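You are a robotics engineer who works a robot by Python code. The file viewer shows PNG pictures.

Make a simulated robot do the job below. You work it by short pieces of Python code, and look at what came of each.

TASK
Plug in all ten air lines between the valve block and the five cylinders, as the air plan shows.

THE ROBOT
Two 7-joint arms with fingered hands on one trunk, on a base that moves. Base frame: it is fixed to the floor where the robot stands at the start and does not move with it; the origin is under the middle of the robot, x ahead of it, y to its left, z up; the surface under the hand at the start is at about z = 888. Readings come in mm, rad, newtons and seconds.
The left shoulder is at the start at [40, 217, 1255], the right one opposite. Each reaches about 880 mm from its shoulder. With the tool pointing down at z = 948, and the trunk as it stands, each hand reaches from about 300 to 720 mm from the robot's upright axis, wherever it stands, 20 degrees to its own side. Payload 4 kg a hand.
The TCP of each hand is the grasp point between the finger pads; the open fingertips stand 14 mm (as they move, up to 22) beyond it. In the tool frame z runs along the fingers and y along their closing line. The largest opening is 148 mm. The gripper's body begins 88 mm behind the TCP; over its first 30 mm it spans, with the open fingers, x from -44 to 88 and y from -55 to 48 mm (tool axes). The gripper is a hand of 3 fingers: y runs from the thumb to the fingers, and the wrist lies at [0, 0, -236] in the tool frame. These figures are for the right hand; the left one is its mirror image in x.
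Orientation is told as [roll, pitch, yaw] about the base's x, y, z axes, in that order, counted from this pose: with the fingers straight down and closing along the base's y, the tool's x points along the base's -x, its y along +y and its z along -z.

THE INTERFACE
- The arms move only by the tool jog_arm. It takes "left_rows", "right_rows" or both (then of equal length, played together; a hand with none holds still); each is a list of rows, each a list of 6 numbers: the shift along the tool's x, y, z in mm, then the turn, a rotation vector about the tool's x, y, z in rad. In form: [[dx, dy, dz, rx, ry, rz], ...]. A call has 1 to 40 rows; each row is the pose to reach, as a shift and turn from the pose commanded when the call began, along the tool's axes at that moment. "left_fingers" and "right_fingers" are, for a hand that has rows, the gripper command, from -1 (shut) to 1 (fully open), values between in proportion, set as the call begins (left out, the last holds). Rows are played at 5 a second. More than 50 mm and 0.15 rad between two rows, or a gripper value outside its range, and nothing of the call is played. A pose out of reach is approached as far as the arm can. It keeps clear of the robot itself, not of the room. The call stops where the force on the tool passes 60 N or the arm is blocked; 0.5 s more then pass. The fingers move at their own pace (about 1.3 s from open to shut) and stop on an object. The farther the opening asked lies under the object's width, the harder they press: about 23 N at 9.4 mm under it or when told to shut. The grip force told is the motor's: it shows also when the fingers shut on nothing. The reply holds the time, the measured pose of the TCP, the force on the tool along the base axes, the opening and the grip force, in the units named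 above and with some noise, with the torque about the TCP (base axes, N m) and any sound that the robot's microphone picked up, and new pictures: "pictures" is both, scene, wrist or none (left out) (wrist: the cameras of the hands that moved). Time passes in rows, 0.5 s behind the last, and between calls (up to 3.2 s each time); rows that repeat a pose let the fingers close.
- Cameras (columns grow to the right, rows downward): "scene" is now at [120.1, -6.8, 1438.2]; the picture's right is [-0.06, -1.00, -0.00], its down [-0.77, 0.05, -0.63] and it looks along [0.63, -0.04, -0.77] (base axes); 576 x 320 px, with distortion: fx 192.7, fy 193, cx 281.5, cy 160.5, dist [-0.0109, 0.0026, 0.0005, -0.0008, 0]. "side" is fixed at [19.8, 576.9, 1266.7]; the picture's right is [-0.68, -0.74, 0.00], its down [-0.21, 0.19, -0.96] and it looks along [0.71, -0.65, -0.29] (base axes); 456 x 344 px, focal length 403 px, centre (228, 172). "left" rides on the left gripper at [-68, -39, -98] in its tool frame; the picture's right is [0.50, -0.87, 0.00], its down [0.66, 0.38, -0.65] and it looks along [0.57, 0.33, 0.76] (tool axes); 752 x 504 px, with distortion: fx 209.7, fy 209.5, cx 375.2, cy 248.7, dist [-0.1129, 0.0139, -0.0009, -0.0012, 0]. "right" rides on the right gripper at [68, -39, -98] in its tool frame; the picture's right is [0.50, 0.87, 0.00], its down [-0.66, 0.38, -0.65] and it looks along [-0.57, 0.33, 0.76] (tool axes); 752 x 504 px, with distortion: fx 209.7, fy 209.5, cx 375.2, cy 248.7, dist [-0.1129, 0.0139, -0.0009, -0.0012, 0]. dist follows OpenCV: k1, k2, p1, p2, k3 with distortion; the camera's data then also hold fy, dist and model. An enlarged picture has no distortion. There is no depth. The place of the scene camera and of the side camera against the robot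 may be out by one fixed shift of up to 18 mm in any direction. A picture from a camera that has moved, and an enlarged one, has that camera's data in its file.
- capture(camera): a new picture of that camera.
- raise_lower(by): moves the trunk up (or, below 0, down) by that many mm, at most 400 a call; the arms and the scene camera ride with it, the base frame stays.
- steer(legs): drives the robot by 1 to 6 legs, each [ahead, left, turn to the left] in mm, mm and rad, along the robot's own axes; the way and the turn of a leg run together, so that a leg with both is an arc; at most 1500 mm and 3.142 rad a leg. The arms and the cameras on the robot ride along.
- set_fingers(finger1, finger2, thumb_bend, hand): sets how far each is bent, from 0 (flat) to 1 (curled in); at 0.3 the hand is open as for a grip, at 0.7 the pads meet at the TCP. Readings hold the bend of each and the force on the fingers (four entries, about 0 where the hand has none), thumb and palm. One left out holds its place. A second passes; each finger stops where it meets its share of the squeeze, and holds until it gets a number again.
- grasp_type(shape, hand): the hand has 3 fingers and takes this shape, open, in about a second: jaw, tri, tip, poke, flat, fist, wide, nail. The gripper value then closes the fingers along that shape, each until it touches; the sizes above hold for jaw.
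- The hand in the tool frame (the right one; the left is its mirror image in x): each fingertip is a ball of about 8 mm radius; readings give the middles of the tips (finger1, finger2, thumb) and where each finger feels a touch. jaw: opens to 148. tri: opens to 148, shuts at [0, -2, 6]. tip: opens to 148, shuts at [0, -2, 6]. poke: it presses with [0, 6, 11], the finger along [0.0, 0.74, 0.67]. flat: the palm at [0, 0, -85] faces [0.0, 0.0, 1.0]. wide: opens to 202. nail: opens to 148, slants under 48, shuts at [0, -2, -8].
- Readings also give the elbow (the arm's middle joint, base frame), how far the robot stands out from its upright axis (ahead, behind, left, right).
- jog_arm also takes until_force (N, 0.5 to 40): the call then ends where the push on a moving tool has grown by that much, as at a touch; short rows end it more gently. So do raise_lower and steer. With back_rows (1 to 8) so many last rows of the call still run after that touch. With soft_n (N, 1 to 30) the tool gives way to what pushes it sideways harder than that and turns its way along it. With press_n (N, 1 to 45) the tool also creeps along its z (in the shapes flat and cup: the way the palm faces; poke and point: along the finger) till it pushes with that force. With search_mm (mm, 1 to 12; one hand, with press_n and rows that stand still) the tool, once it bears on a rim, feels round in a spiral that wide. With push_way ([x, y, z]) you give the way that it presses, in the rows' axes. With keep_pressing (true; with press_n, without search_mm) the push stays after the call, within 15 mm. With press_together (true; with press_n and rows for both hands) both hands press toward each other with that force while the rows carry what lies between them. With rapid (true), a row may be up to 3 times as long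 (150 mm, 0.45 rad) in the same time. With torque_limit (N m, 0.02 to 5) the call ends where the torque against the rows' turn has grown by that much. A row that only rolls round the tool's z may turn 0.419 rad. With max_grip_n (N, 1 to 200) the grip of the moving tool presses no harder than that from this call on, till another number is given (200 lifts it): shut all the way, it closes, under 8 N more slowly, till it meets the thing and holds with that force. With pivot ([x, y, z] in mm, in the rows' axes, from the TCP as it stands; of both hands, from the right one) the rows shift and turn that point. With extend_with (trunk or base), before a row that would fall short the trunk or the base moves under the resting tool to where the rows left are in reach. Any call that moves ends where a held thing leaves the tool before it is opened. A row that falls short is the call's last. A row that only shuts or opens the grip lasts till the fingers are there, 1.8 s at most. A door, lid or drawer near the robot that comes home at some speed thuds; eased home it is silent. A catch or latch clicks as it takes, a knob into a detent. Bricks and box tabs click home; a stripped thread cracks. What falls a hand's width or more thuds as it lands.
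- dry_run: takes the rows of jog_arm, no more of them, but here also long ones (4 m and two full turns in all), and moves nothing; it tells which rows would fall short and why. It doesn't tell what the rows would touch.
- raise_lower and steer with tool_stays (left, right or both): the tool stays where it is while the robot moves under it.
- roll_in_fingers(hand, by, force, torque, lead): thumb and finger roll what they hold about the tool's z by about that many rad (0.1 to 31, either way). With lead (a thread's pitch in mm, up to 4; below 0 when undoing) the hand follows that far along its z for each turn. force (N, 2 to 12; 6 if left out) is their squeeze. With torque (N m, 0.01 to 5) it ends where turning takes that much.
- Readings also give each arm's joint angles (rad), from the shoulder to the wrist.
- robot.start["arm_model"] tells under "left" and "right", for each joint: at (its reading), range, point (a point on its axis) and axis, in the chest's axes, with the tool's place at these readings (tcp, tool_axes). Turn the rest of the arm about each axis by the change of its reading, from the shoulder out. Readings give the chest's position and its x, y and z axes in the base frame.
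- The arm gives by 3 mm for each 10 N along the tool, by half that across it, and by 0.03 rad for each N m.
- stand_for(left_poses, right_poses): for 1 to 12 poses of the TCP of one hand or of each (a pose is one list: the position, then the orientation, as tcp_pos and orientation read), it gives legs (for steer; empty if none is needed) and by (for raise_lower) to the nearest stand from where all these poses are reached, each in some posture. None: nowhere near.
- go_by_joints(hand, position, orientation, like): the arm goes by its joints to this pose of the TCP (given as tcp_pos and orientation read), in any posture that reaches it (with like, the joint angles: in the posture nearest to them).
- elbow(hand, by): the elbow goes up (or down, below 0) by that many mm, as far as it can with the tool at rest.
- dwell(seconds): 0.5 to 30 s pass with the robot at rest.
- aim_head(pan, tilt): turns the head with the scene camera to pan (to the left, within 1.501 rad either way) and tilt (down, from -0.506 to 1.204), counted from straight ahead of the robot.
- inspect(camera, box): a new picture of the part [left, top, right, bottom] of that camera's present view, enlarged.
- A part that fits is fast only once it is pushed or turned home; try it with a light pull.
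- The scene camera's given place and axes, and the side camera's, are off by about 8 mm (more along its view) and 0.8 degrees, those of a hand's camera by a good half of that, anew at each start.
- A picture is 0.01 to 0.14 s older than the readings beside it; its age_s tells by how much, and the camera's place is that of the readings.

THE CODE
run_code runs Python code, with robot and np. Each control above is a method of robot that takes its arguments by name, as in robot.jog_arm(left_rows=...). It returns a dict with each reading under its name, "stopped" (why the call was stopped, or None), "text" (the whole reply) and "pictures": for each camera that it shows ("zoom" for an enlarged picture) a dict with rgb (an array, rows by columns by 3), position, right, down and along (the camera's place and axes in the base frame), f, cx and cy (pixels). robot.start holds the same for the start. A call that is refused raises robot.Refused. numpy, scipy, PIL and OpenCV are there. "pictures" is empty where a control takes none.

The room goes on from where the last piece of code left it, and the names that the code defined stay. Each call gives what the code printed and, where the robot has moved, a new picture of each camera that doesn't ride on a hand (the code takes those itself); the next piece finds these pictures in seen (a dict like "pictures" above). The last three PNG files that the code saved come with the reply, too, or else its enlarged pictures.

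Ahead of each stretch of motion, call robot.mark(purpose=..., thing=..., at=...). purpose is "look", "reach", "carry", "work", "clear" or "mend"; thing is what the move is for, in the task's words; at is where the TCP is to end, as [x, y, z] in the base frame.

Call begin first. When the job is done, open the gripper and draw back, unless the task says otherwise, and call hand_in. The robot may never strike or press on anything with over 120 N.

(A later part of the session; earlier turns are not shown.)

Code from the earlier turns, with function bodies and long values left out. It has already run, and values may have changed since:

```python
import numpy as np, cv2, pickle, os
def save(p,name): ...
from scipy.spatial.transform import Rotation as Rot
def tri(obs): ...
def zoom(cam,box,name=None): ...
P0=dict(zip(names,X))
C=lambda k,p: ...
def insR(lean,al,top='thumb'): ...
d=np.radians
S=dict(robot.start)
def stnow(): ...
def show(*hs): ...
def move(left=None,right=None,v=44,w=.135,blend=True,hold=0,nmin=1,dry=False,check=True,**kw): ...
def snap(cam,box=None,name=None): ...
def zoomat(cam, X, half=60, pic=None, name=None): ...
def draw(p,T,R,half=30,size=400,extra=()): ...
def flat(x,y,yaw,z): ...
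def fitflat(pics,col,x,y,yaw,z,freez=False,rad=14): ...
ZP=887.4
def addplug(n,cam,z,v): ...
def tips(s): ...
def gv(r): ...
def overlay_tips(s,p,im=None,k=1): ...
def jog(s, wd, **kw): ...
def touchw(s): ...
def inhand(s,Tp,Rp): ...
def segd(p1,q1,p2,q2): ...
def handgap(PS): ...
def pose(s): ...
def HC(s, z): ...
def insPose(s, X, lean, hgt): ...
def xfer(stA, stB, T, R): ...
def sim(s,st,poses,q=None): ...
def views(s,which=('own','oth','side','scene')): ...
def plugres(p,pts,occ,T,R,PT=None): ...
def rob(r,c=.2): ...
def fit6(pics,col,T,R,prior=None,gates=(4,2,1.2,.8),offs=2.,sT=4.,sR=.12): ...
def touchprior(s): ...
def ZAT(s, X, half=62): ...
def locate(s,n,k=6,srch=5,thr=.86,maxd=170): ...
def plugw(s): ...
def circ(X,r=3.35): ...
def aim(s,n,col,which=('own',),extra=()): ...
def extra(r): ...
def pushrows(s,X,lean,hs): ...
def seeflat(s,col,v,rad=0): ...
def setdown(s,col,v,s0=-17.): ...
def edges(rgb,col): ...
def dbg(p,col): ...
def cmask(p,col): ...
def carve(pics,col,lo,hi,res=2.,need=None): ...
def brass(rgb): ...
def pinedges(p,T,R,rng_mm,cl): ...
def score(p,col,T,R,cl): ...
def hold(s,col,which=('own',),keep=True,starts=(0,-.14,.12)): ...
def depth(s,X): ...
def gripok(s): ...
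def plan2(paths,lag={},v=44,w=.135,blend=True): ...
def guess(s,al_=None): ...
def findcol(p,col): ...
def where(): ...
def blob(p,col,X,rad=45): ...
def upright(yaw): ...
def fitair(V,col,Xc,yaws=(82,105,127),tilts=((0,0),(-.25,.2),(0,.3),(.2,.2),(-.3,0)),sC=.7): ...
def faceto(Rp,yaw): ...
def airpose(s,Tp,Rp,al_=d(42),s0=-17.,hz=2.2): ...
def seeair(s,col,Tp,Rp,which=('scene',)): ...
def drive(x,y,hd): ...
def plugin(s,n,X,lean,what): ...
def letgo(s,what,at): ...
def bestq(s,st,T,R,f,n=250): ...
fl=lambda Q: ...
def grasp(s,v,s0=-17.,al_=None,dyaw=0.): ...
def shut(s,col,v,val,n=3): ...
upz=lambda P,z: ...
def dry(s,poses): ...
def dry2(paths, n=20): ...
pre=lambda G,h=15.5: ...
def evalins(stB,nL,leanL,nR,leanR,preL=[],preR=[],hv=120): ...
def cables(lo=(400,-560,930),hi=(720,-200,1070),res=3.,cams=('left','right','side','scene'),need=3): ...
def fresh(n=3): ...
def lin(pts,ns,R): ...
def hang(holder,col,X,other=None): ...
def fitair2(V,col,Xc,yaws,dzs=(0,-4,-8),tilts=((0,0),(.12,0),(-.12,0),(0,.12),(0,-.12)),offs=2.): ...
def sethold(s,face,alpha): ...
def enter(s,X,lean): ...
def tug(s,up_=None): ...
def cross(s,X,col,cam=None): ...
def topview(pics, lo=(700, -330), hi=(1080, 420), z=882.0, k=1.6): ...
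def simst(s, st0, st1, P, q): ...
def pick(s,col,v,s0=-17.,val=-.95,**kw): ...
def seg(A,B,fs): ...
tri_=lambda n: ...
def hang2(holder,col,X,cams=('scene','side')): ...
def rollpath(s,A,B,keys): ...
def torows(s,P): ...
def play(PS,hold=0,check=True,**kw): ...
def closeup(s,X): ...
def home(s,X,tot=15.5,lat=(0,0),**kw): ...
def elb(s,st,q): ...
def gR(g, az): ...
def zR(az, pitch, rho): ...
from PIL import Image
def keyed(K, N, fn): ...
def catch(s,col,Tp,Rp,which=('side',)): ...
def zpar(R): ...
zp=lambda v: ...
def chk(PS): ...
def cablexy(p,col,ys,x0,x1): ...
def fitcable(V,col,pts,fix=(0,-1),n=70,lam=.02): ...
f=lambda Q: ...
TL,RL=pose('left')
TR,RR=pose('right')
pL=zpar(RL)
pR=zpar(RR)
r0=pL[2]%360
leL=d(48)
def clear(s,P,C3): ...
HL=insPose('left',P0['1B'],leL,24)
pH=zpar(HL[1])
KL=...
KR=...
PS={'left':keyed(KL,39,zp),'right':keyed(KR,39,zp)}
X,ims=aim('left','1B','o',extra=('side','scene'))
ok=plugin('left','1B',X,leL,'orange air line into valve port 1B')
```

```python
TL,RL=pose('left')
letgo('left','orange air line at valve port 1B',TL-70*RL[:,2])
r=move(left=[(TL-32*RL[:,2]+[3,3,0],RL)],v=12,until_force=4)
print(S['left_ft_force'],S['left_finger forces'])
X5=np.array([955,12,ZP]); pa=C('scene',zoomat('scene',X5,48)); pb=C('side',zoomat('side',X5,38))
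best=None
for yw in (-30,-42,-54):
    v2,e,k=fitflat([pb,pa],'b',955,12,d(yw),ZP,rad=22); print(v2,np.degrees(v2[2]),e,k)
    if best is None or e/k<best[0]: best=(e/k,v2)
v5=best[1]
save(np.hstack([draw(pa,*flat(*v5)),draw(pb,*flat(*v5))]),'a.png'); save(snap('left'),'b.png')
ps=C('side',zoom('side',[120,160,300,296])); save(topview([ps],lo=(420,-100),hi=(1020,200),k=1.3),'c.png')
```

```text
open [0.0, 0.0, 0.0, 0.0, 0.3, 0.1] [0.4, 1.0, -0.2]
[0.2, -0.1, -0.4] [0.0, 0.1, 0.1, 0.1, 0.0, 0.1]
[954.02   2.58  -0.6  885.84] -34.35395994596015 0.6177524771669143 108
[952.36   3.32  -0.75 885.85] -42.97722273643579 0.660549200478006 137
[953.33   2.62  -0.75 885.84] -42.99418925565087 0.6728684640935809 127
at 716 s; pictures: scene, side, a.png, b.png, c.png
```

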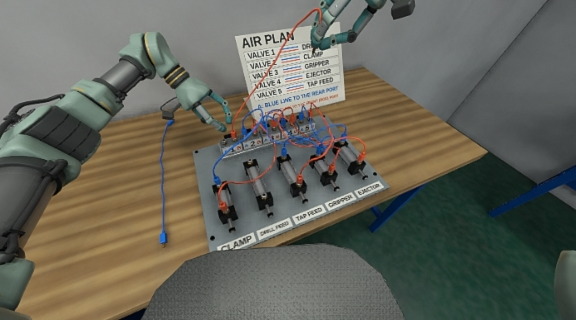

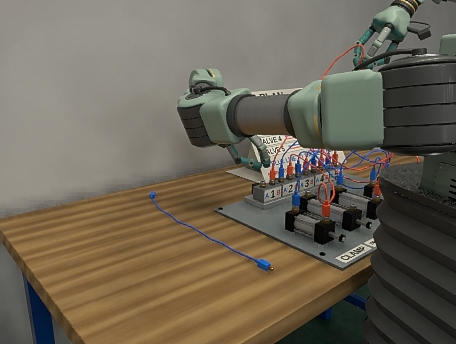

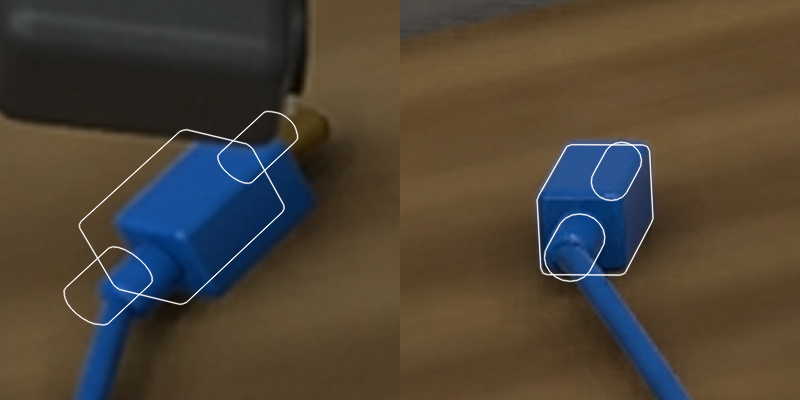

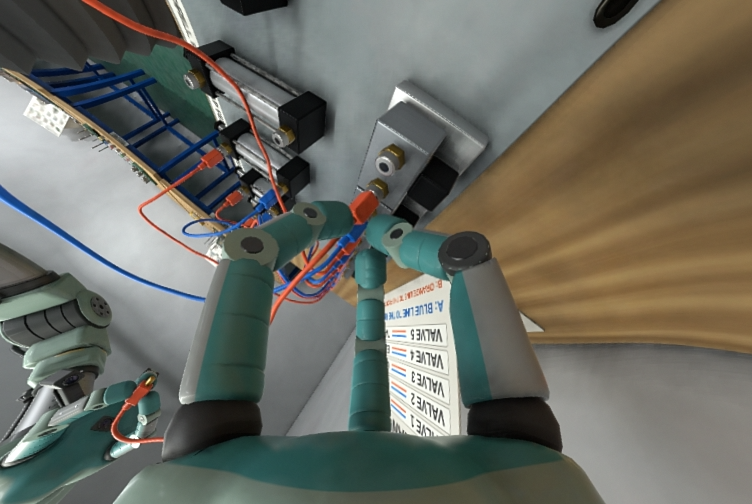

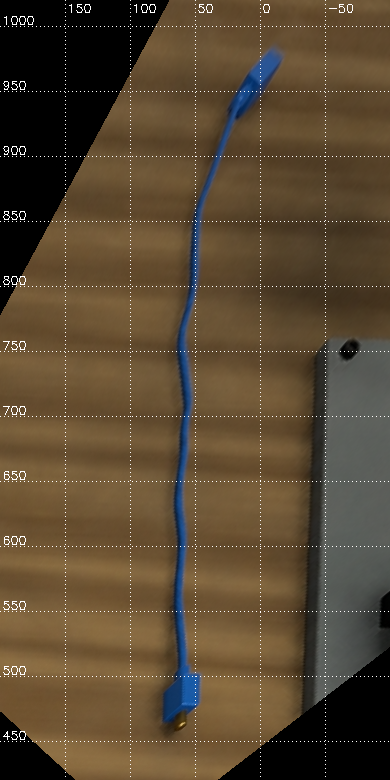

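```python
v=np.array([953.5,2,d(-42),ZP]); G=grasp('left',v); B=pre(G,60); TL,RL=pose('left')
A=(TL-45*RL[:,2]+14*np.array([np.cos(leL),np.sin(leL),0]),RL)
path=rollpath('left',A,B,[(.25,.24,[0,12,22]),(.5,.55,[0,15,30]),(.78,.85,[0,8,22])])
robot.mark(purpose='reach',thing='blue air line, far plug',at=[float(x) for x in G[0]])
PS=plan2({'left':[A]+path+[pre(G,16)]}); print(len(PS['left']))
r=play(PS,hold=1,left_fingers=gv(19.5)); show()
v,im=seeflat('left','b',v,rad=10); save(im,'a.png'); save(snap('left'),'b.png')
```

```text
roll 2.08 0.59 0.0 [ 1.2  0.7 -1.1  0.9 -1.9  0.9 -0.7]
roll 4.21 0.0 445.4 [ 2.   0.6 -2.6  1.2  1.4  0.2  3. ]
19
left T [941.7  14.6 913.9] F [-0.1, 0.5, 1.0] tq [0.02, 0.0, 0.0] w 23.1 gf 0.0 q [ 1.11  0.73 -0.99  0.87 -1.9   0.88 -0.69]
   tips [[-16.5, 9.3, 5.5], [17.6, 9.5, 6.4], [0.2, -20.6, 5.1]] ff [0.0, 0.0, 0.0, 0.0, 0.1, 0.0] bend [0.64, 0.64, 0.64] []
right T [ 565.  -383.9 1240.7] F [0.4, -0.3, 0.1] tq [0.03, -0.01, 0.02] w 10.0 gf 15.2 q [ 2.03  0.65 -1.59  1.4   2.75 -1.66 -0.13]
   tips [[11.3, 6.2, 4.6], [-10.8, 5.9, 4.9], [-0.5, -7.4, 4.6]] ff [16.7, 17.0, 0.1, 0.0, 3.3, 0.0] bend [0.68, 0.68, 0.69] [('right_touch', [[6.0, 6.7, 4.2], [-6.9, 6.1, 5.4], [0.2, -1.5, 7.0]])]
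t 721.0 base [96.7, -81.5, -0.373] 1208.6
plug [953.71   2.09] yaw -43.4 rms 0.18 377 shift [0.21 0.09] -1.4
at 721 s; pictures: scene, side, a.png, b.png
```

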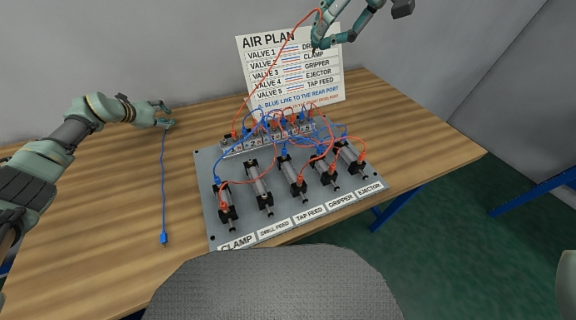

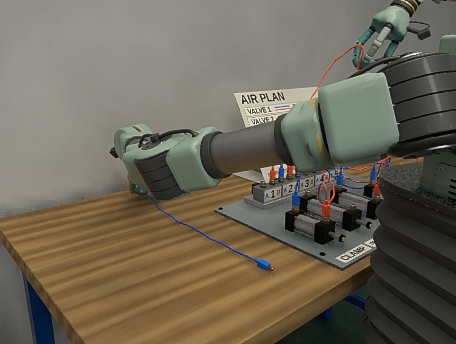

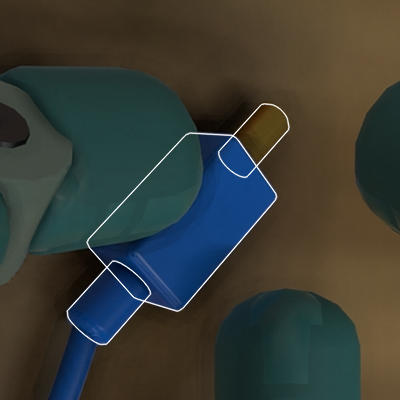

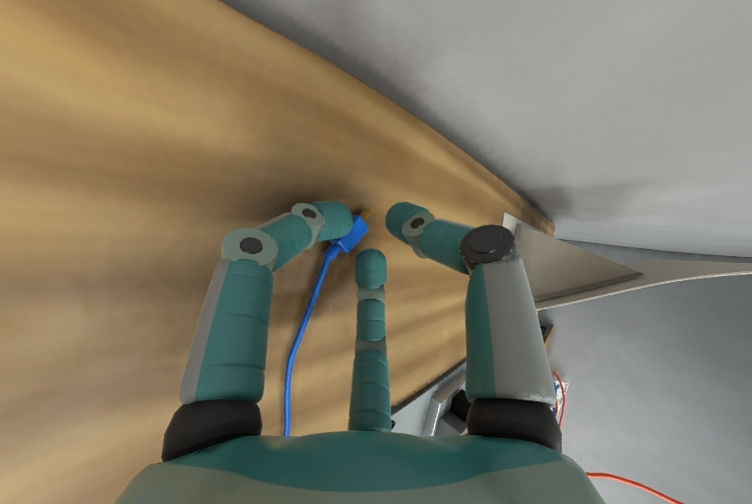

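```python
ok,v,ims=pick('left','b',v,-17,-.95); print(ok,gripok('left') if ok else None); save(np.hstack(ims),'a.png')
TL,RL=pose('left'); pL=zpar(RL); r0=pL[2]%360; print(pL)
KL=[[0,*TL,pL[0],pL[1],r0],[.08,TL[0]-6,TL[1]+3,TL[2]+35,pL[0],pL[1],r0],[.35,860,70,1090,-62,44,r0*.8],[.7,760,140,1240,-88,45,r0*.35],[1,690,165,1320,-106,45,0]]
P=keyed(KL,32,zp); q,m,w=sim('left',stnow(),[pose('left')]+P); print(q.round(1),m,w)
N5=np.array([490,64,886.])
print([round(np.linalg.norm(a[0]-N5)) for a in P][::3]); print([(a[1].T@(N5-a[0])).round().tolist() for a in P][::3])
print(max(np.linalg.norm(a[0]-b[0]) for a,b in zip(P[1:],P[:-1])), max(Rot.from_matrix(a[1].T@b[1]).magnitude() for a,b in zip(P[1:],P[:-1])))
```

```text
plug [954.13   1.09] yaw -43.1 rms 0.28 472 shift [ 0.41 -1.  ] 0.3
F [0.0, 0.2, 2.9] ff [1.4, 1.1, 0.0, 0.0, 0.1, 0.1] tips mid in plug frame [-17.45   0.44   3.3 ] z 898.8156093506425
shut ff [16.1, 16.0, 0.0, 0.0, 9.4, 0.1] bend [0.69, 0.69, 0.68] w 11.1 F [-1.2, -0.2, -0.3]
left scores [-8.3, -8.4, -8.2] rms 0.13 alpha 36.2 face [-0.18 -4.15 18.74] change [ 0.12  0.55 -1.87] 1.9 deg touches [[-14.9, 6.3, 1.9], [-14.7, -6.3, 2.7], [-12.3, -1.0, 6.3]]
True True
[ -43.32   41.82 -179.9 ]
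[ 2.4  0.9 -2.2  0.6 -1.8  2.9  0.3] 0.0 18.4
[455, 451, 438, 425, 423, 429, 440, 453, 467, 481, 488]
[[273.0, 251.0, -263.0], [271.0, 270.0, -238.0], [252.0, 320.0, -161.0], [177.0, 384.0, -43.0], [60.0, 414.0, 59.0], [-97.0, 389.0, 153.0], [-239.0, 282.0, 238.0], [-309.0, 132.0, 304.0], [-303.0, -17.0, 355.0], [-235.0, -141.0, 395.0], [-169.0, -196.0, 413.0]]
26.743150772776346 0.1279913395550632
at 724 s; pictures: scene, side, a.png
```

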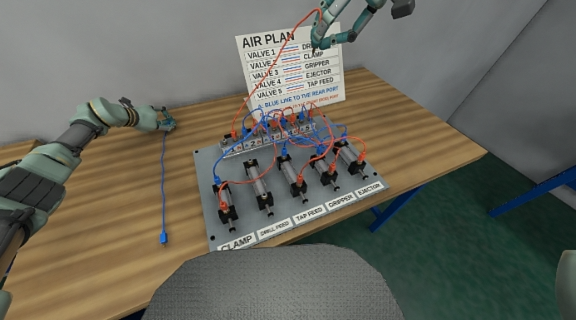

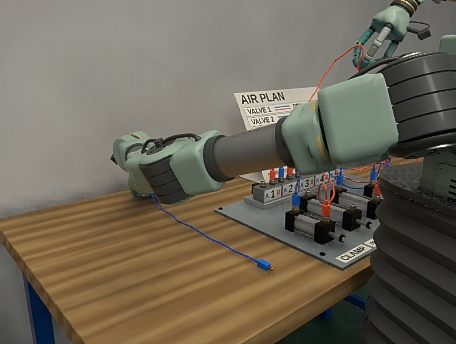

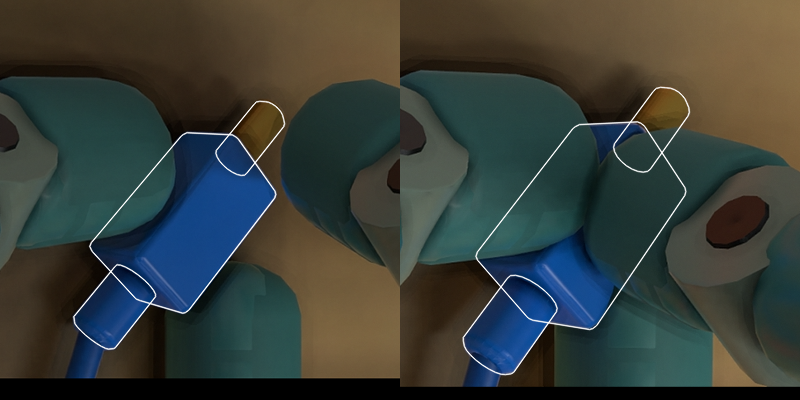

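```python
for x,y,z in ((680,150,1315),(660,150,1315),(650,170,1315),(630,170,1315),(690,120,1315)):
    out=[]
    for az,pit in ((-95,40),(-85,42),(-105,35),(-95,32)):
        KL=[[0,*TL,pL[0],pL[1],r0],[.08,TL[0]-6,TL[1]+3,TL[2]+35,pL[0],pL[1],r0],[.35,850,60,1090,-60,43,r0*.8],[.7,745,110,1235,(az-60)/2-5,43,r0*.35],[1,x,y,z,az,pit,0]]
        P=keyed(KL,16,zp); q,m,w=sim('left',stnow(),[pose('left')]+P); out.append((az,pit,float(m),float(w)))
    print(x,y,z,out,q.round(1))
```

```text
680 150 1315 [(-95, 40, 0.36, 0.0), (-85, 42, 0.5, 0.0), (-105, 35, 0.16, 0.0), (-95, 32, 0.46, 0.0)] [ 1.9  1.2 -1.1  1.  -1.7  2.4  1.3]
660 150 1315 [(-95, 40, 0.4, 0.0), (-85, 42, 0.52, 0.0), (-105, 35, 0.24, 0.0), (-95, 32, 0.51, 0.0)] [ 1.8  1.2 -1.   1.1 -1.7  2.4  1.4]
650 170 1315 [(-95, 40, 0.34, 0.0), (-85, 42, 0.47, 0.0), (-105, 35, 0.18, 0.0), (-95, 32, 0.46, 0.0)] [ 1.9  1.3 -1.1  1.1 -1.7  2.4  1.3]
630 170 1315 [(-95, 40, 0.37, 0.0), (-85, 42, 0.49, 0.0), (-105, 35, 0.23, 0.0), (-95, 32, 0.5, 0.0)] [ 1.8  1.3 -1.   1.2 -1.6  2.4  1.4]
690 120 1315 [(-95, 40, 0.44, 0.0), (-85, 42, 0.56, 0.0), (-105, 35, 0.26, 0.0), (-95, 32, 0.54, 0.0)] [ 1.8  1.1 -1.   1.  -1.7  2.3  1.4]
at 724 s; pictures: none, as the robot has not moved
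```

```python
KL=[[0,*TL,pL[0],pL[1],r0],[.1,TL[0]-6,TL[1]+3,TL[2]+30,pL[0],pL[1],r0],[.37,850,60,1090,-60,43,r0*.8],[.7,745,125,1235,-82,44,r0*.36],[1,665,175,1318,-97,43,0]]
P=keyed(KL,30,zp); print(sim('left',stnow(),[pose('left')]+P),max(Rot.from_matrix(a[1].T@b[1]).magnitude() for a,b in zip(P[1:],P[:-1])))
robot.mark(purpose='carry',thing='blue air line to the drill feed rear port',at=[float(x) for x in P0['drillR']+[5,8,40]])
r=play({'left':P},hold=2); show()
p=C('scene',snap('scene')); Image.fromarray(p['rgb']).resize((1152,640),Image.LANCZOS).save('a.png'); save(snap('left'),'b.png'); Image.fromarray(snap('side')['rgb']).resize((912,688),Image.LANCZOS).save('c.png')
```

```text
(array([ 2.2 ,  1.15, -1.53,  0.97, -1.87,  2.6 ,  1.03]), np.float64(0.25), np.float64(0.0)) 0.1463117830906202
left T [ 665.8  175.3 1317.5] F [-0.3, 0.3, 0.2] tq [-0.01, 0.01, 0.0] w 11.6 gf 19.6 q [ 2.11  1.15 -1.35  1.   -1.99  2.69  1.02]
   tips [[-11.5, 3.0, 5.1], [10.8, 2.3, 4.7], [0.2, -5.4, 0.9]] ff [15.6, 15.7, 0.1, 0.1, 9.8, 0.1] bend [0.69, 0.69, 0.68] [('left_touch', [[-6.8, 3.1, 4.6], [6.3, 2.2, 4.8], [-0.2, -1.8, 5.2]])]
right T [ 565.4 -382.3 1241.6] F [0.3, -0.6, -0.6] tq [0.0, 0.02, 0.0] w 10.0 gf 15.0 q [ 2.03  0.65 -1.59  1.39  2.75 -1.66 -0.13]
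   tips [[11.3, 6.2, 4.6], [-10.8, 5.9, 4.9], [-0.5, -7.4, 4.6]] ff [16.7, 17.0, 0.0, 0.1, 3.2, 0.0] bend [0.68, 0.68, 0.69] [('right_touch', [[5.7, 6.5, 4.9], [-6.5, 5.7, 5.5], [0.8, -1.4, 6.9]])]
t 730.6 base [96.7, -81.5, -0.373] 1206.5
at 732 s; pictures: scene, side, a.png, b.png, c.png
```

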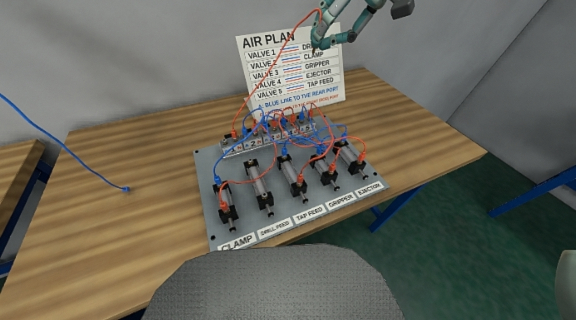

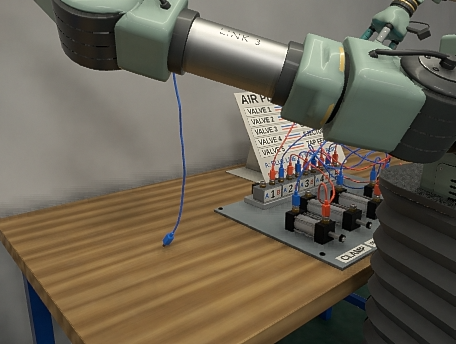

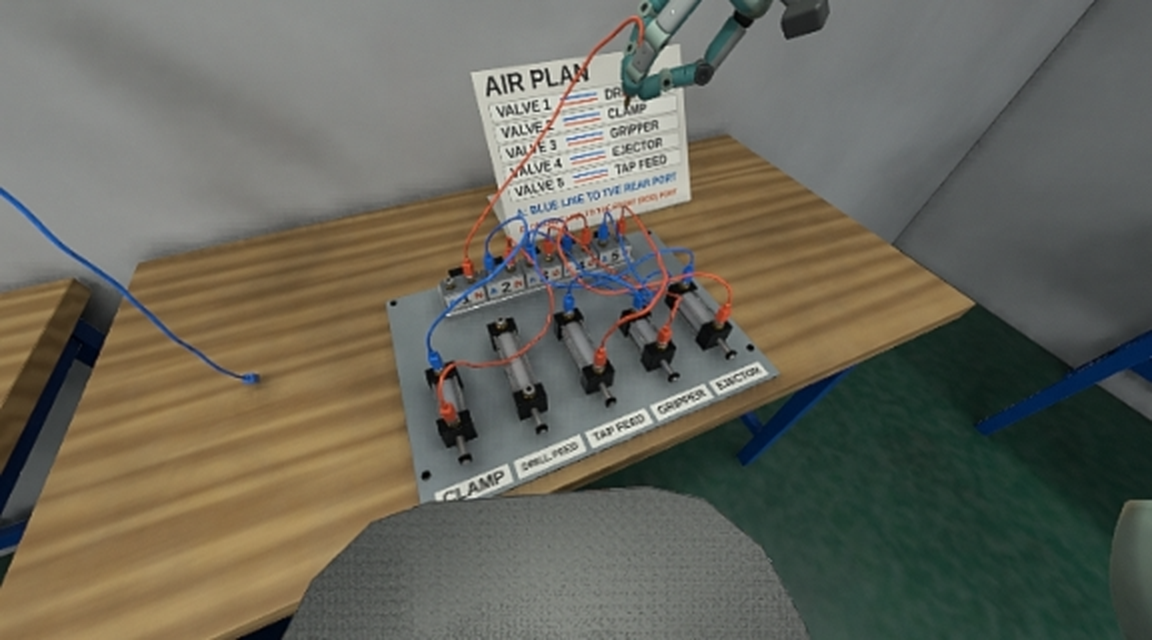

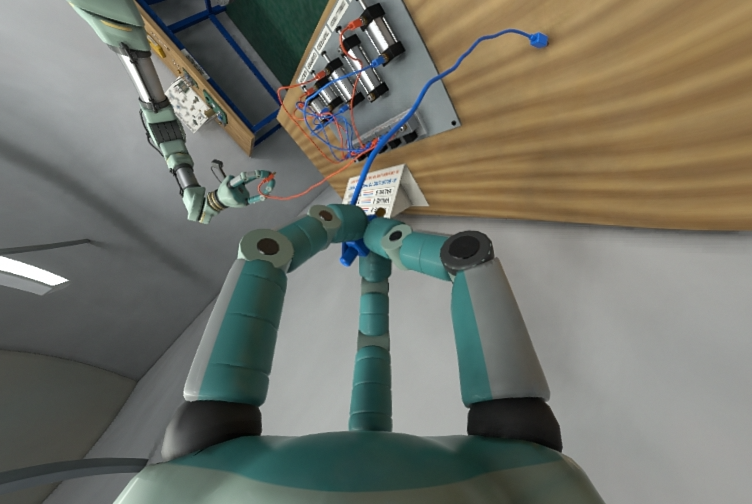

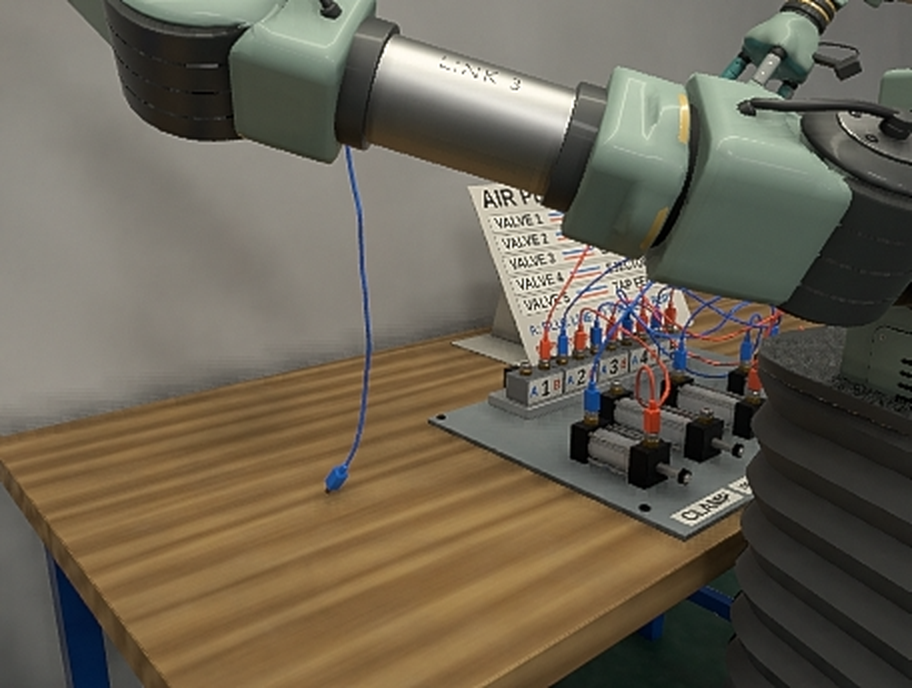

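```python
ims=hold('left','b',starts=(0,-.14,.12,.25)); 
pz=HC('left',zoom('left',[300,165,450,290])); save(np.hstack(ims),'a.png'); save(pz,'b.png')
Xf=np.array([655,180,900.]); pa=C('scene',zoomat('scene',Xf,48)); pb=C('side',zoomat('side',Xf,38))
Y,res=tri([(p,)+blob(p,'b',Xf,70) for p in (pa,pb)]); print(Y,res)
save(np.hstack([cv2.resize(pa['rgb'],(576,320)),cv2.resize(pb['rgb'],(424,320))]),'c.png')
```

```text
left scores [8.8, 10.6, 66.9, 68.8] rms 0.17 alpha 35.1 face [-0.14 -3.8  19.21] change [0.04 0.35 0.48] 1.1 deg touches [[-16.1, 6.4, 2.6], [-15.1, -6.6, 3.5], [-12.6, -0.0, 6.4]]
[658.22 149.15 896.85] [1.3288900105414843, 1.3288900105416432]
at 733 s; pictures: a.png, b.png, c.png
```

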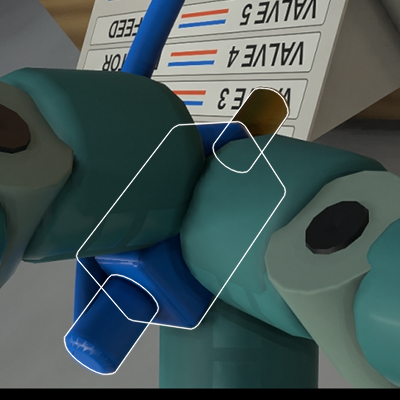

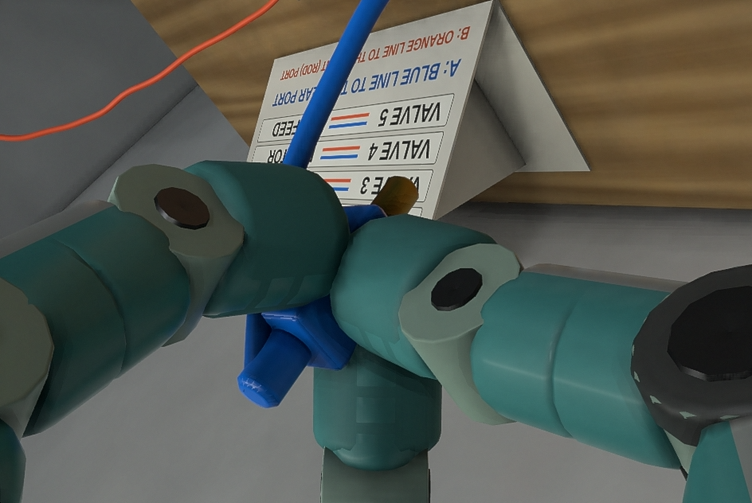

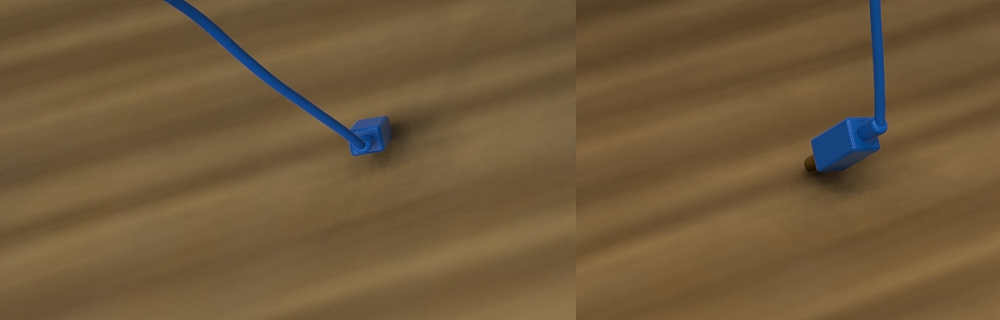

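```python
Xc=np.array([630,-250,1120.])
V=[C('scene',zoomat('scene',Xc,125)),C('side',zoomat('side',[660,-220,1040],70)),ZAT('left',Xc,110),HC('right',snap('right'))]
Tr,Rr=plugw('right'); rear=Tr-34*Rr[:,0]
OH,ims=fitcable(V[:3],'o',[(685,-189,985),(679,-197,1035),(660,-228,1100),(635,-270,1165),(610,-310,1240),(588,-345,1290),(572,-370,1292),rear],lam=.01)
print(OH[::6].round(),np.linalg.norm(np.diff(OH,axis=0),axis=1).sum())
ARCH,ims2=fitcable(V[:3],'b',[(540,-103,977),(526,-118,1030),(512,-165,1082),(520,-225,1118),(555,-252,1122),(610,-248,1092),(660,-234,1042),(684,-223,985)],lam=.01)
print(ARCH[::6].round(),np.linalg.norm(np.diff(ARCH,axis=0),axis=1).sum())
save(np.vstack(ims),'a.png'); save(np.vstack(ims2),'b.png')
```

```text
[[ 685. -189.  985.]
 [ 683. -191. 1012.]
 [ 675. -202. 1049.]
 [ 664. -221. 1089.]
 [ 649. -245. 1128.]
 [ 633. -272. 1169.]
 [ 618. -297. 1215.]
 [ 603. -320. 1257.]
 [ 590. -341. 1286.]
 [ 579. -358. 1297.]
 [ 571. -371. 1290.]
 [ 567. -377. 1271.]] 429.5862540633308
[[ 540. -103.  977.]
 [ 534. -108. 1010.]
 [ 523. -124. 1043.]
 [ 514. -153. 1074.]
 [ 512. -192. 1100.]
 [ 521. -228. 1118.]
 [ 541. -246. 1121.]
 [ 570. -252. 1111.]
 [ 602. -250. 1092.]
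 [ 635. -243. 1065.]
 [ 664. -233. 1035.]
 [ 681. -225. 1002.]] 443.16503139654856
at 733 s; pictures: a.png, b.png
```

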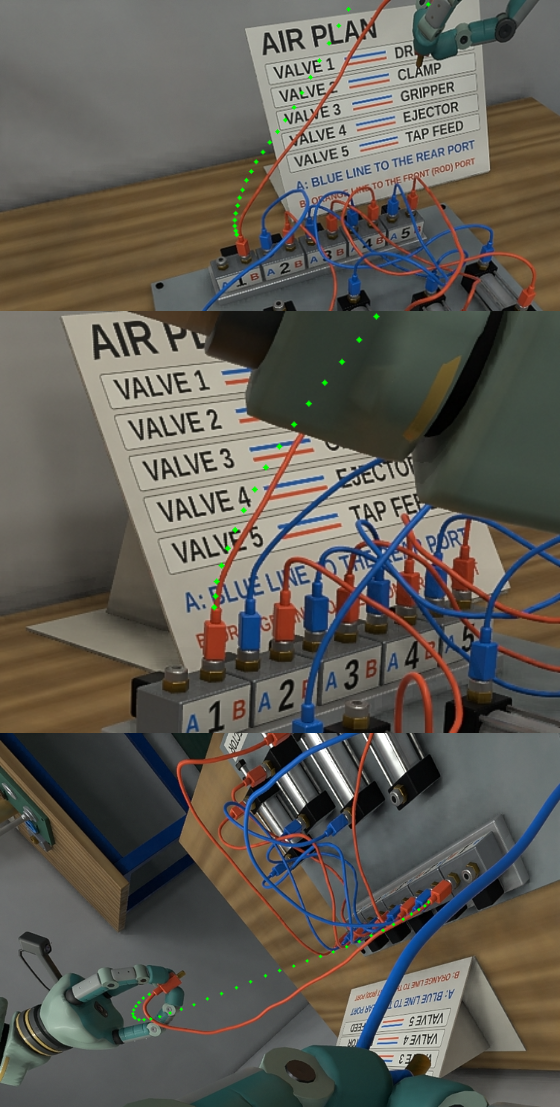

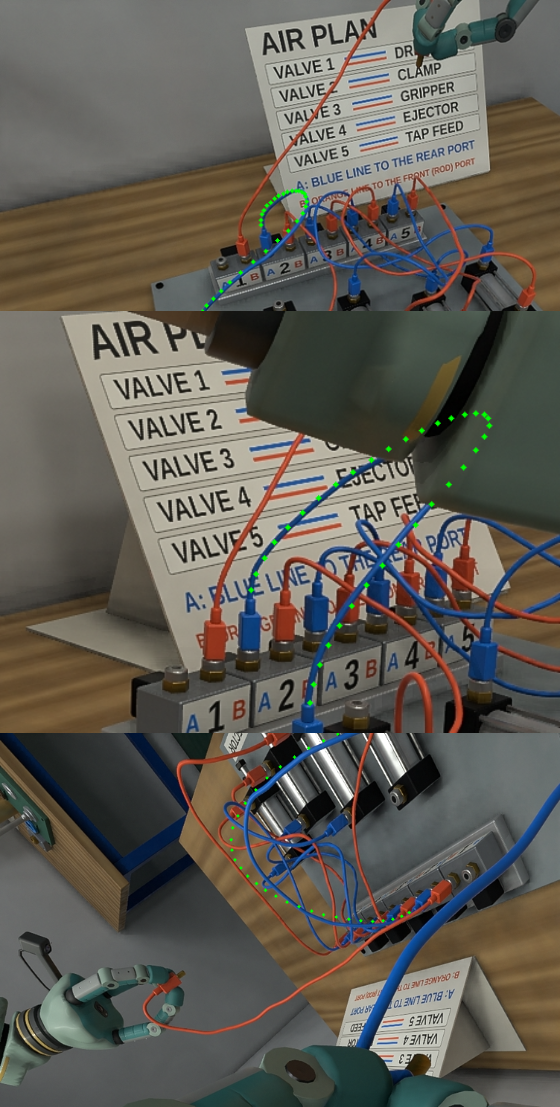

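```python
TL,RL=pose('left'); pL=zpar(RL); leL=d(55)
HL=insPose('left',P0['drillR'],leL,60); pH=zpar(HL[1]); print(HL[0],pH)
E=HL[0]+[6,12,0]
KL=[[0,*TL,*pL],[.28,652,92,1275,-110,44,24],[.55,668,-12,1188,-128,49,22],[.8,640,-115,1090,-134,54,6],[1,*E,*pH]]
P=keyed(KL,22,zp); print(sim('left',stnow(),[pose('left')]+P+[insPose('left',P0['drillR'],leL,0)]),max(Rot.from_matrix(a[1].T@b[1]).magnitude() for a,b in zip(P[1:],P[:-1])),max(np.linalg.norm(a[0]-b[0]) for a,b in zip(P[1:],P[:-1])))
F5=np.array([655,125,886.])
print([(a[1].T@(F5-a[0])).round().tolist() for a in P][::3]); print([round(np.linalg.norm(F5-a[0])) for a in P][::3])
print(clear('left',P,ARCH)[-8:],clear('left',P,OH)[-8:], handgap({'left':P}).min())
```

```text
[ 586.11 -197.74 1020.83] [-125.     54.89   -1.44]
(array([ 1.4 ,  0.64, -1.47,  1.6 , -1.62,  1.4 ,  1.81]), np.float64(0.18), np.float64(0.0)) 0.13014520904103366 30.992374511780085
[[-9.0, -283.0, 329.0], [-82.0, -284.0, 293.0], [-133.0, -272.0, 243.0], [-167.0, -242.0, 194.0], [-196.0, -215.0, 143.0], [-186.0, -240.0, 78.0], [-161.0, -285.0, -4.0], [-119.0, -318.0, -57.0]]
[434, 416, 388, 352, 324, 314, 328, 345]
[141, 122, 107, 85, 59, 36, 24, 21] [130, 105, 76, 50, 29, 24, 31, 35] 286.0
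at 733 s; pictures: none, as the robot has not moved
```

```python
E=np.array([588,-182,1018.])
KL=[[0,*TL,*pL],[.28,652,92,1275,-110,44,24],[.55,666,-12,1188,-128,49,22],[.8,632,-115,1090,-133,54,8],[1,*E,*pH]]
P=keyed(KL,22,zp)
r=play({'left':P},hold=2); show()
p=C('scene',zoomat('scene',[610,-60,940],120)); save(p,'a.png'); save(snap('left'),'b.png'); Image.fromarray(zoomat('side',[600,-80,950],110)['rgb']).resize((912,688),Image.LANCZOS).save('c.png')
```

```text
left T [ 587.9 -182.2 1017.8] F [-0.8, 1.1, 0.1] tq [-0.02, -0.04, -0.04] w 11.5 gf 19.1 q [ 1.28  0.63 -1.09  1.67 -1.89  1.77  1.8 ]
   tips [[-11.5, 3.0, 5.1], [11.2, 1.9, 4.8], [0.2, -5.4, 0.9]] ff [15.6, 15.8, 0.0, 0.1, 9.2, 0.0] bend [0.69, 0.69, 0.68] [('left_touch', [[-7.6, 1.0, 5.2], [5.5, 1.9, 4.0], [0.1, -1.0, 5.1]])]
right T [ 565.1 -383.6 1241.1] F [-0.5, -0.7, -0.5] tq [0.02, 0.04, 0.03] w 10.0 gf 15.3 q [ 2.03  0.65 -1.59  1.4   2.75 -1.66 -0.13]
   tips [[11.3, 6.2, 4.6], [-10.8, 5.9, 4.9], [-0.5, -7.4, 4.6]] ff [16.7, 17.1, 0.1, 0.0, 3.4, 0.1] bend [0.68, 0.68, 0.69] [('right_touch', [[6.6, 6.6, 4.9], [-6.9, 6.6, 5.3], [-0.2, -2.1, 7.2]])]
t 738.4 base [96.7, -81.6, -0.373] 1208.1
at 738 s; pictures: scene, side, a.png, b.png, c.png
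```

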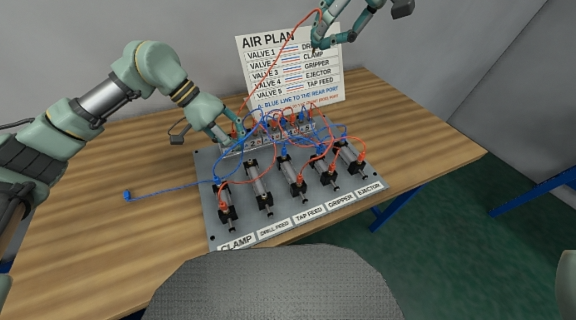

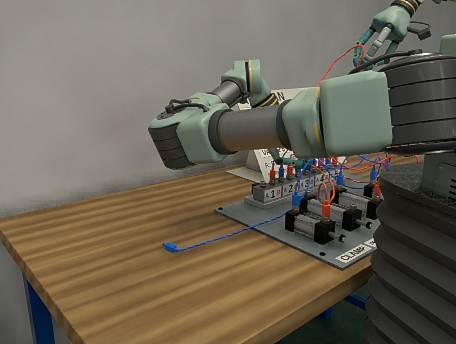

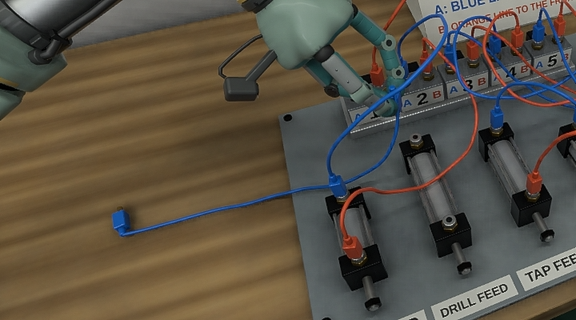

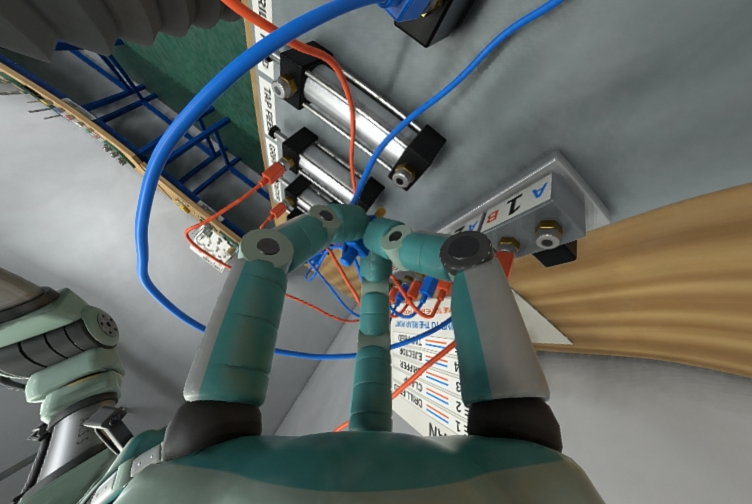

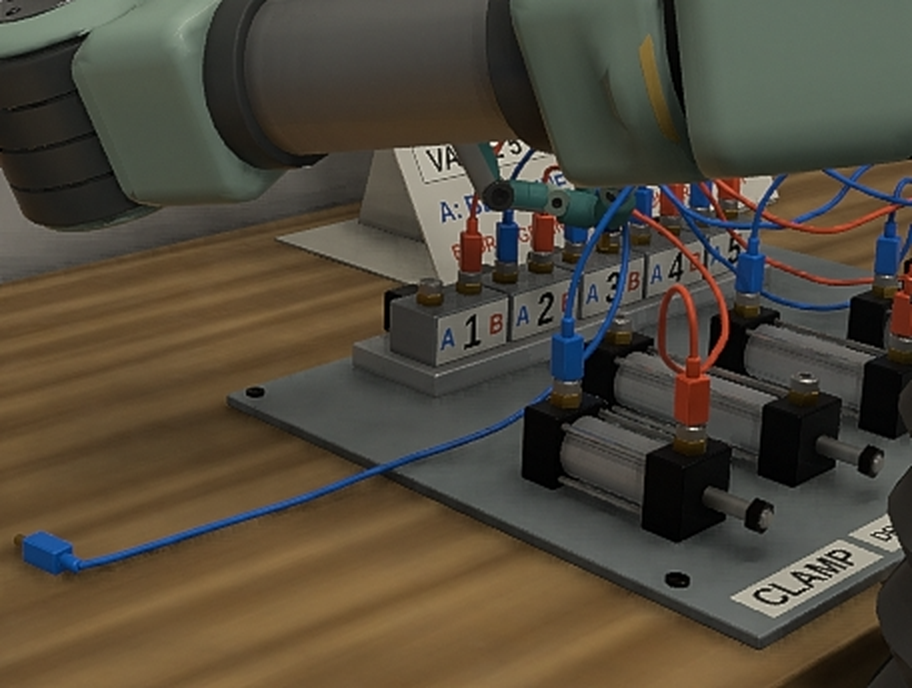

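```python
Xf=np.array([650,165,ZP]); pa=C('scene',zoomat('scene',Xf,48)); pb=C('side',zoomat('side',Xf,38))
Y,res=tri([(p,)+blob(p,'b',Xf,70) for p in (pa,pb)]); print(Y,res)
best=None
for yw in (-15,0,15,30):
    v2,e,k=fitflat([pb,pa],'b',Y[0]+12*np.cos(d(yw)),Y[1]+12*np.sin(d(yw)),d(yw),ZP,rad=8); print(v2,np.degrees(v2[2]),e,k)
    if best is None or e/k<best[0]: best=(e/k,v2)
vF=best[1]; save(np.hstack([draw(pa,*flat(*vF)),draw(pb,*flat(*vF))]),'a.png')
st=stnow(); A_=(P0['drillR']+[55,85,130],insR(d(55),d(35))); qA,m,w=sim('left',st,[pose('left'),A_])
for yw in (5,20,35,50,65,80):
    G=grasp('left',np.array([645,150,d(yw),ZP])); rv=Rot.from_matrix(A_[1].T@G[1]).as_rotvec()
    mids=[(A_[0]+(G[0]+[0,0,100]-A_[0])*f_,A_[1]@Rot.from_rotvec(rv*f_).as_matrix()) for f_ in (.25,.5,.75,1)]
    q3,m,w=sim('left',st,[A_]+mids+[G],qA); print(yw,'roll %.1f'%np.linalg.norm(rv),q3.round(1),m,w,elb('left',st,q3),dry2({'left':[A_]+mids+[G]},36)[0])
```

```text
[653.51 152.46 883.61] [0.9785206980583752, 0.9785206980587081]
[667.97 153.49   0.13 883.85] 7.221873967160054 3.556677793357163 286
[667.97 153.49   0.13 883.85] 7.21969650340225 3.550117960610568 287
[667.76 153.56   0.13 883.93] 7.218580307236588 3.374124986350506 298
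[667.81 153.52   0.12 883.9 ] 7.161340904901453 3.414472969906222 299
5 roll 1.6 [ 1.8  1.2 -2.5  2.5 -2.9  1.8  1.6] 0.0 317.3 [ 472.  362. 1223.] {'left hand would fall short': 'row 28, 29, 30, 31, 32, 33, 34, 35, 36 (row 28: joint 4, 5 at its end (1 is at the shoulder); short by 10.0 mm and 0.07 rad; another posture of the arm reaches the last pose; with extend_with the robot looks for a place from which the rows are in reach)'}
20 roll 1.6 [ 1.9  0.8 -2.6  2.5 -2.9  1.9  2.1] 0.0 156.6 [ 541.  251. 1270.] {'left hand would fall short': 'row 29, 30, 31, 32, 33, 34, 35, 36 (row 29: joint 3, 4, 5 at its end (1 is at the shoulder); short by 9.0 mm and 0.052 rad; another posture of the arm reaches the last pose; with extend_with the robot looks for a place from which the rows are in reach)'}
35 roll 1.5 [ 1.9  0.7 -2.6  2.3 -2.9  1.9  2.2] 0.0 66.3 [ 557.  207. 1269.] {'left hand would fall short': 'row 31, 32, 33, 34, 35, 36 (row 31: joint 3, 5 at its end (1 is at the shoulder); short by 18.0 mm and 0.017 rad; another posture of the arm reaches the last pose; with extend_with the robot looks for a place from which the rows are in reach)'}
50 roll 1.5 [ 1.8  0.7 -2.5  2.2 -2.9  2.   2.2] 0.0 10.1 [ 561.  206. 1243.] {}
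65 roll 1.5 [ 1.7  0.7 -2.3  2.  -2.7  2.1  2.2] 0.14 0.0 [ 565.  194. 1230.] {}
80 roll 1.5 [ 1.7  0.6 -2.3  1.8 -2.6  2.2  2.2] 0.27 0.0 [ 569.  180. 1223.] {}
at 738 s; pictures: scene, side, a.png
```

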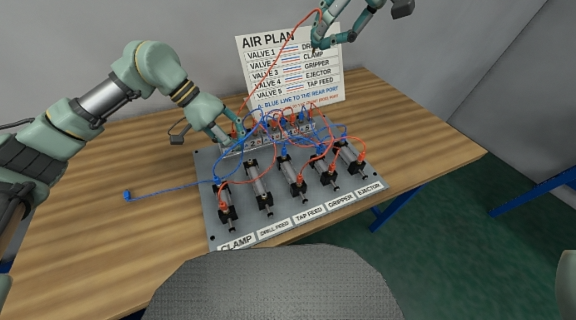

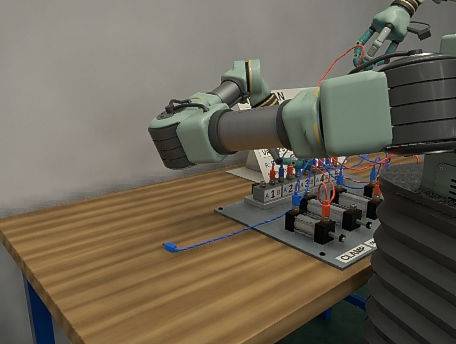

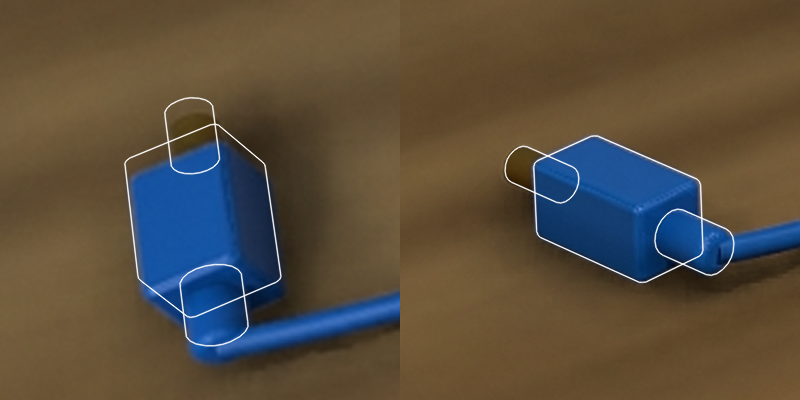

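```python
TL,RL=pose('left')
robot.mark(purpose='work',thing='blue air line, pull its free plug into line',at=[588.,-182.,1138.])
r=move(left=[(np.array([588,-184,1138.]),RL)],v=26,hold=1); print(S['left_ft_force'],S['left_finger forces'])
def seefree(Xf,yaws):
    pa=C('scene',zoomat('scene',Xf,48)); pb=C('side',zoomat('side',Xf,38))
    Y,res=tri([(p,)+blob(p,'b',Xf,70) for p in (pa,pb)]); best=None
    for yw in yaws:
        v2,e,k=fitflat([pb],'b',Y[0]+12*np.cos(d(yw)),Y[1]+12*np.sin(d(yw)),d(yw),ZP,rad=8)
        if best is None or e/k<best[0]: best=(e/k,v2,e)
    print(Y,best[1],np.degrees(best[1][2]),best[2]); return best[1],np.hstack([draw(pa,*flat(*best[1])),draw(pb,*flat(*best[1]))])
vF,im=seefree(np.array([640,125,ZP]),(20,40,60,80)); save(im,'a.png'); save(C('scene',zoomat('scene',[610,-60,940],120)),'b.png')
```

```text
[-0.8, -0.2, -0.5] [15.5, 15.6, 0.0, 0.1, 9.3, 0.0]
[638.93 104.34 882.31] [640.75 120.42   1.26 885.84] 72.3034158288734 0.06755688965019079
at 740 s; pictures: scene, side, a.png, b.png
```

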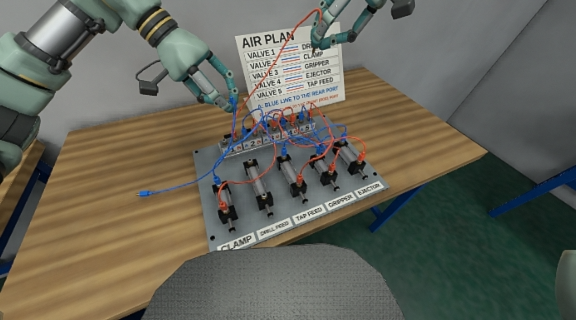

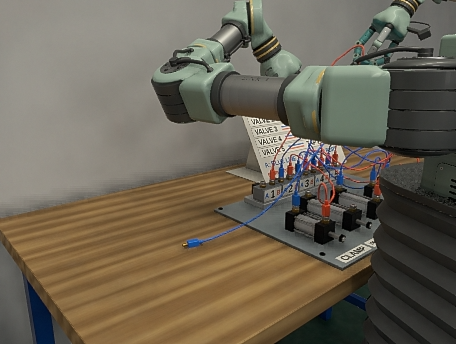

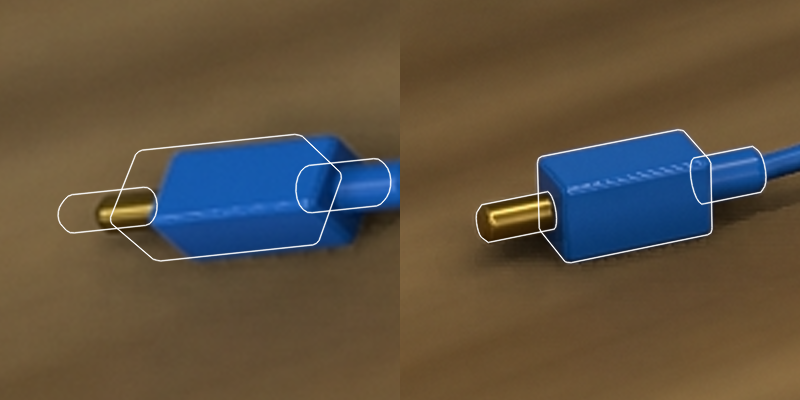

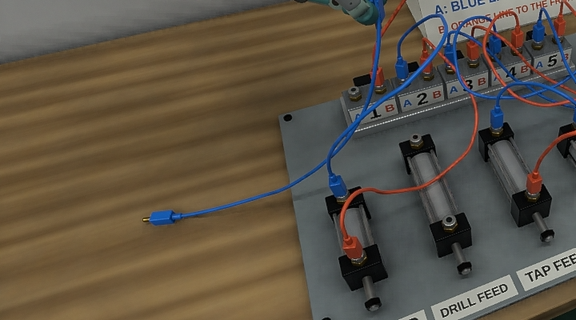

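```python
HL=insPose('left',P0['drillR'],leL,22)
robot.mark(purpose='carry',thing='blue air line to the drill feed rear port',at=[float(x) for x in HL[0]])
r=move(left=[(np.array([587,-185,1035.]),RL),HL],v=28,hold=3); show('left')
X,ims=aim('left','drillR','b',extra=('side','scene')); save(np.hstack(ims),'a.png')
save(snap('left'),'b.png'); save(C('scene',zoomat('scene',[590,-170,950],60)),'c.png')
```

```text
left T [ 584.4 -197.8  983.6] F [-0.1, 0.1, 0.3] tq [0.04, 0.03, -0.01] w 11.2 gf 19.3 q [ 1.23  0.6  -1.11  1.65 -1.92  1.72  1.81]
   tips [[-12.5, 2.2, 4.9], [11.2, 1.9, 4.8], [0.2, -5.4, 0.9]] ff [15.7, 15.7, 0.0, 0.0, 9.2, 0.0] bend [0.69, 0.69, 0.68] [('left_touch', [[-7.4, 1.7, 4.2], [6.3, 1.7, 3.9], [0.1, -0.7, 5.1]])]
t 742.7 base [96.7, -81.5, -0.373] 1206.5
left scores [24.3, 23.8, 24.9] rms 0.18 alpha 35.3 face [-0.11 -3.7  19.24] change [0.03 0.1  0.03] 0.9 deg touches [[-15.4, 7.2, 4.4], [-15.6, -6.5, 4.3], [-13.2, -0.3, 5.7]]
port drillR seen ['drillR', '1A', 'drillF'] offset [0.23 0.58 0.41] res 0.5
tip - port [-1.8  -0.07 11.43] tilt 0.8
at 743 s; pictures: scene, side, a.png, b.png, c.png
```

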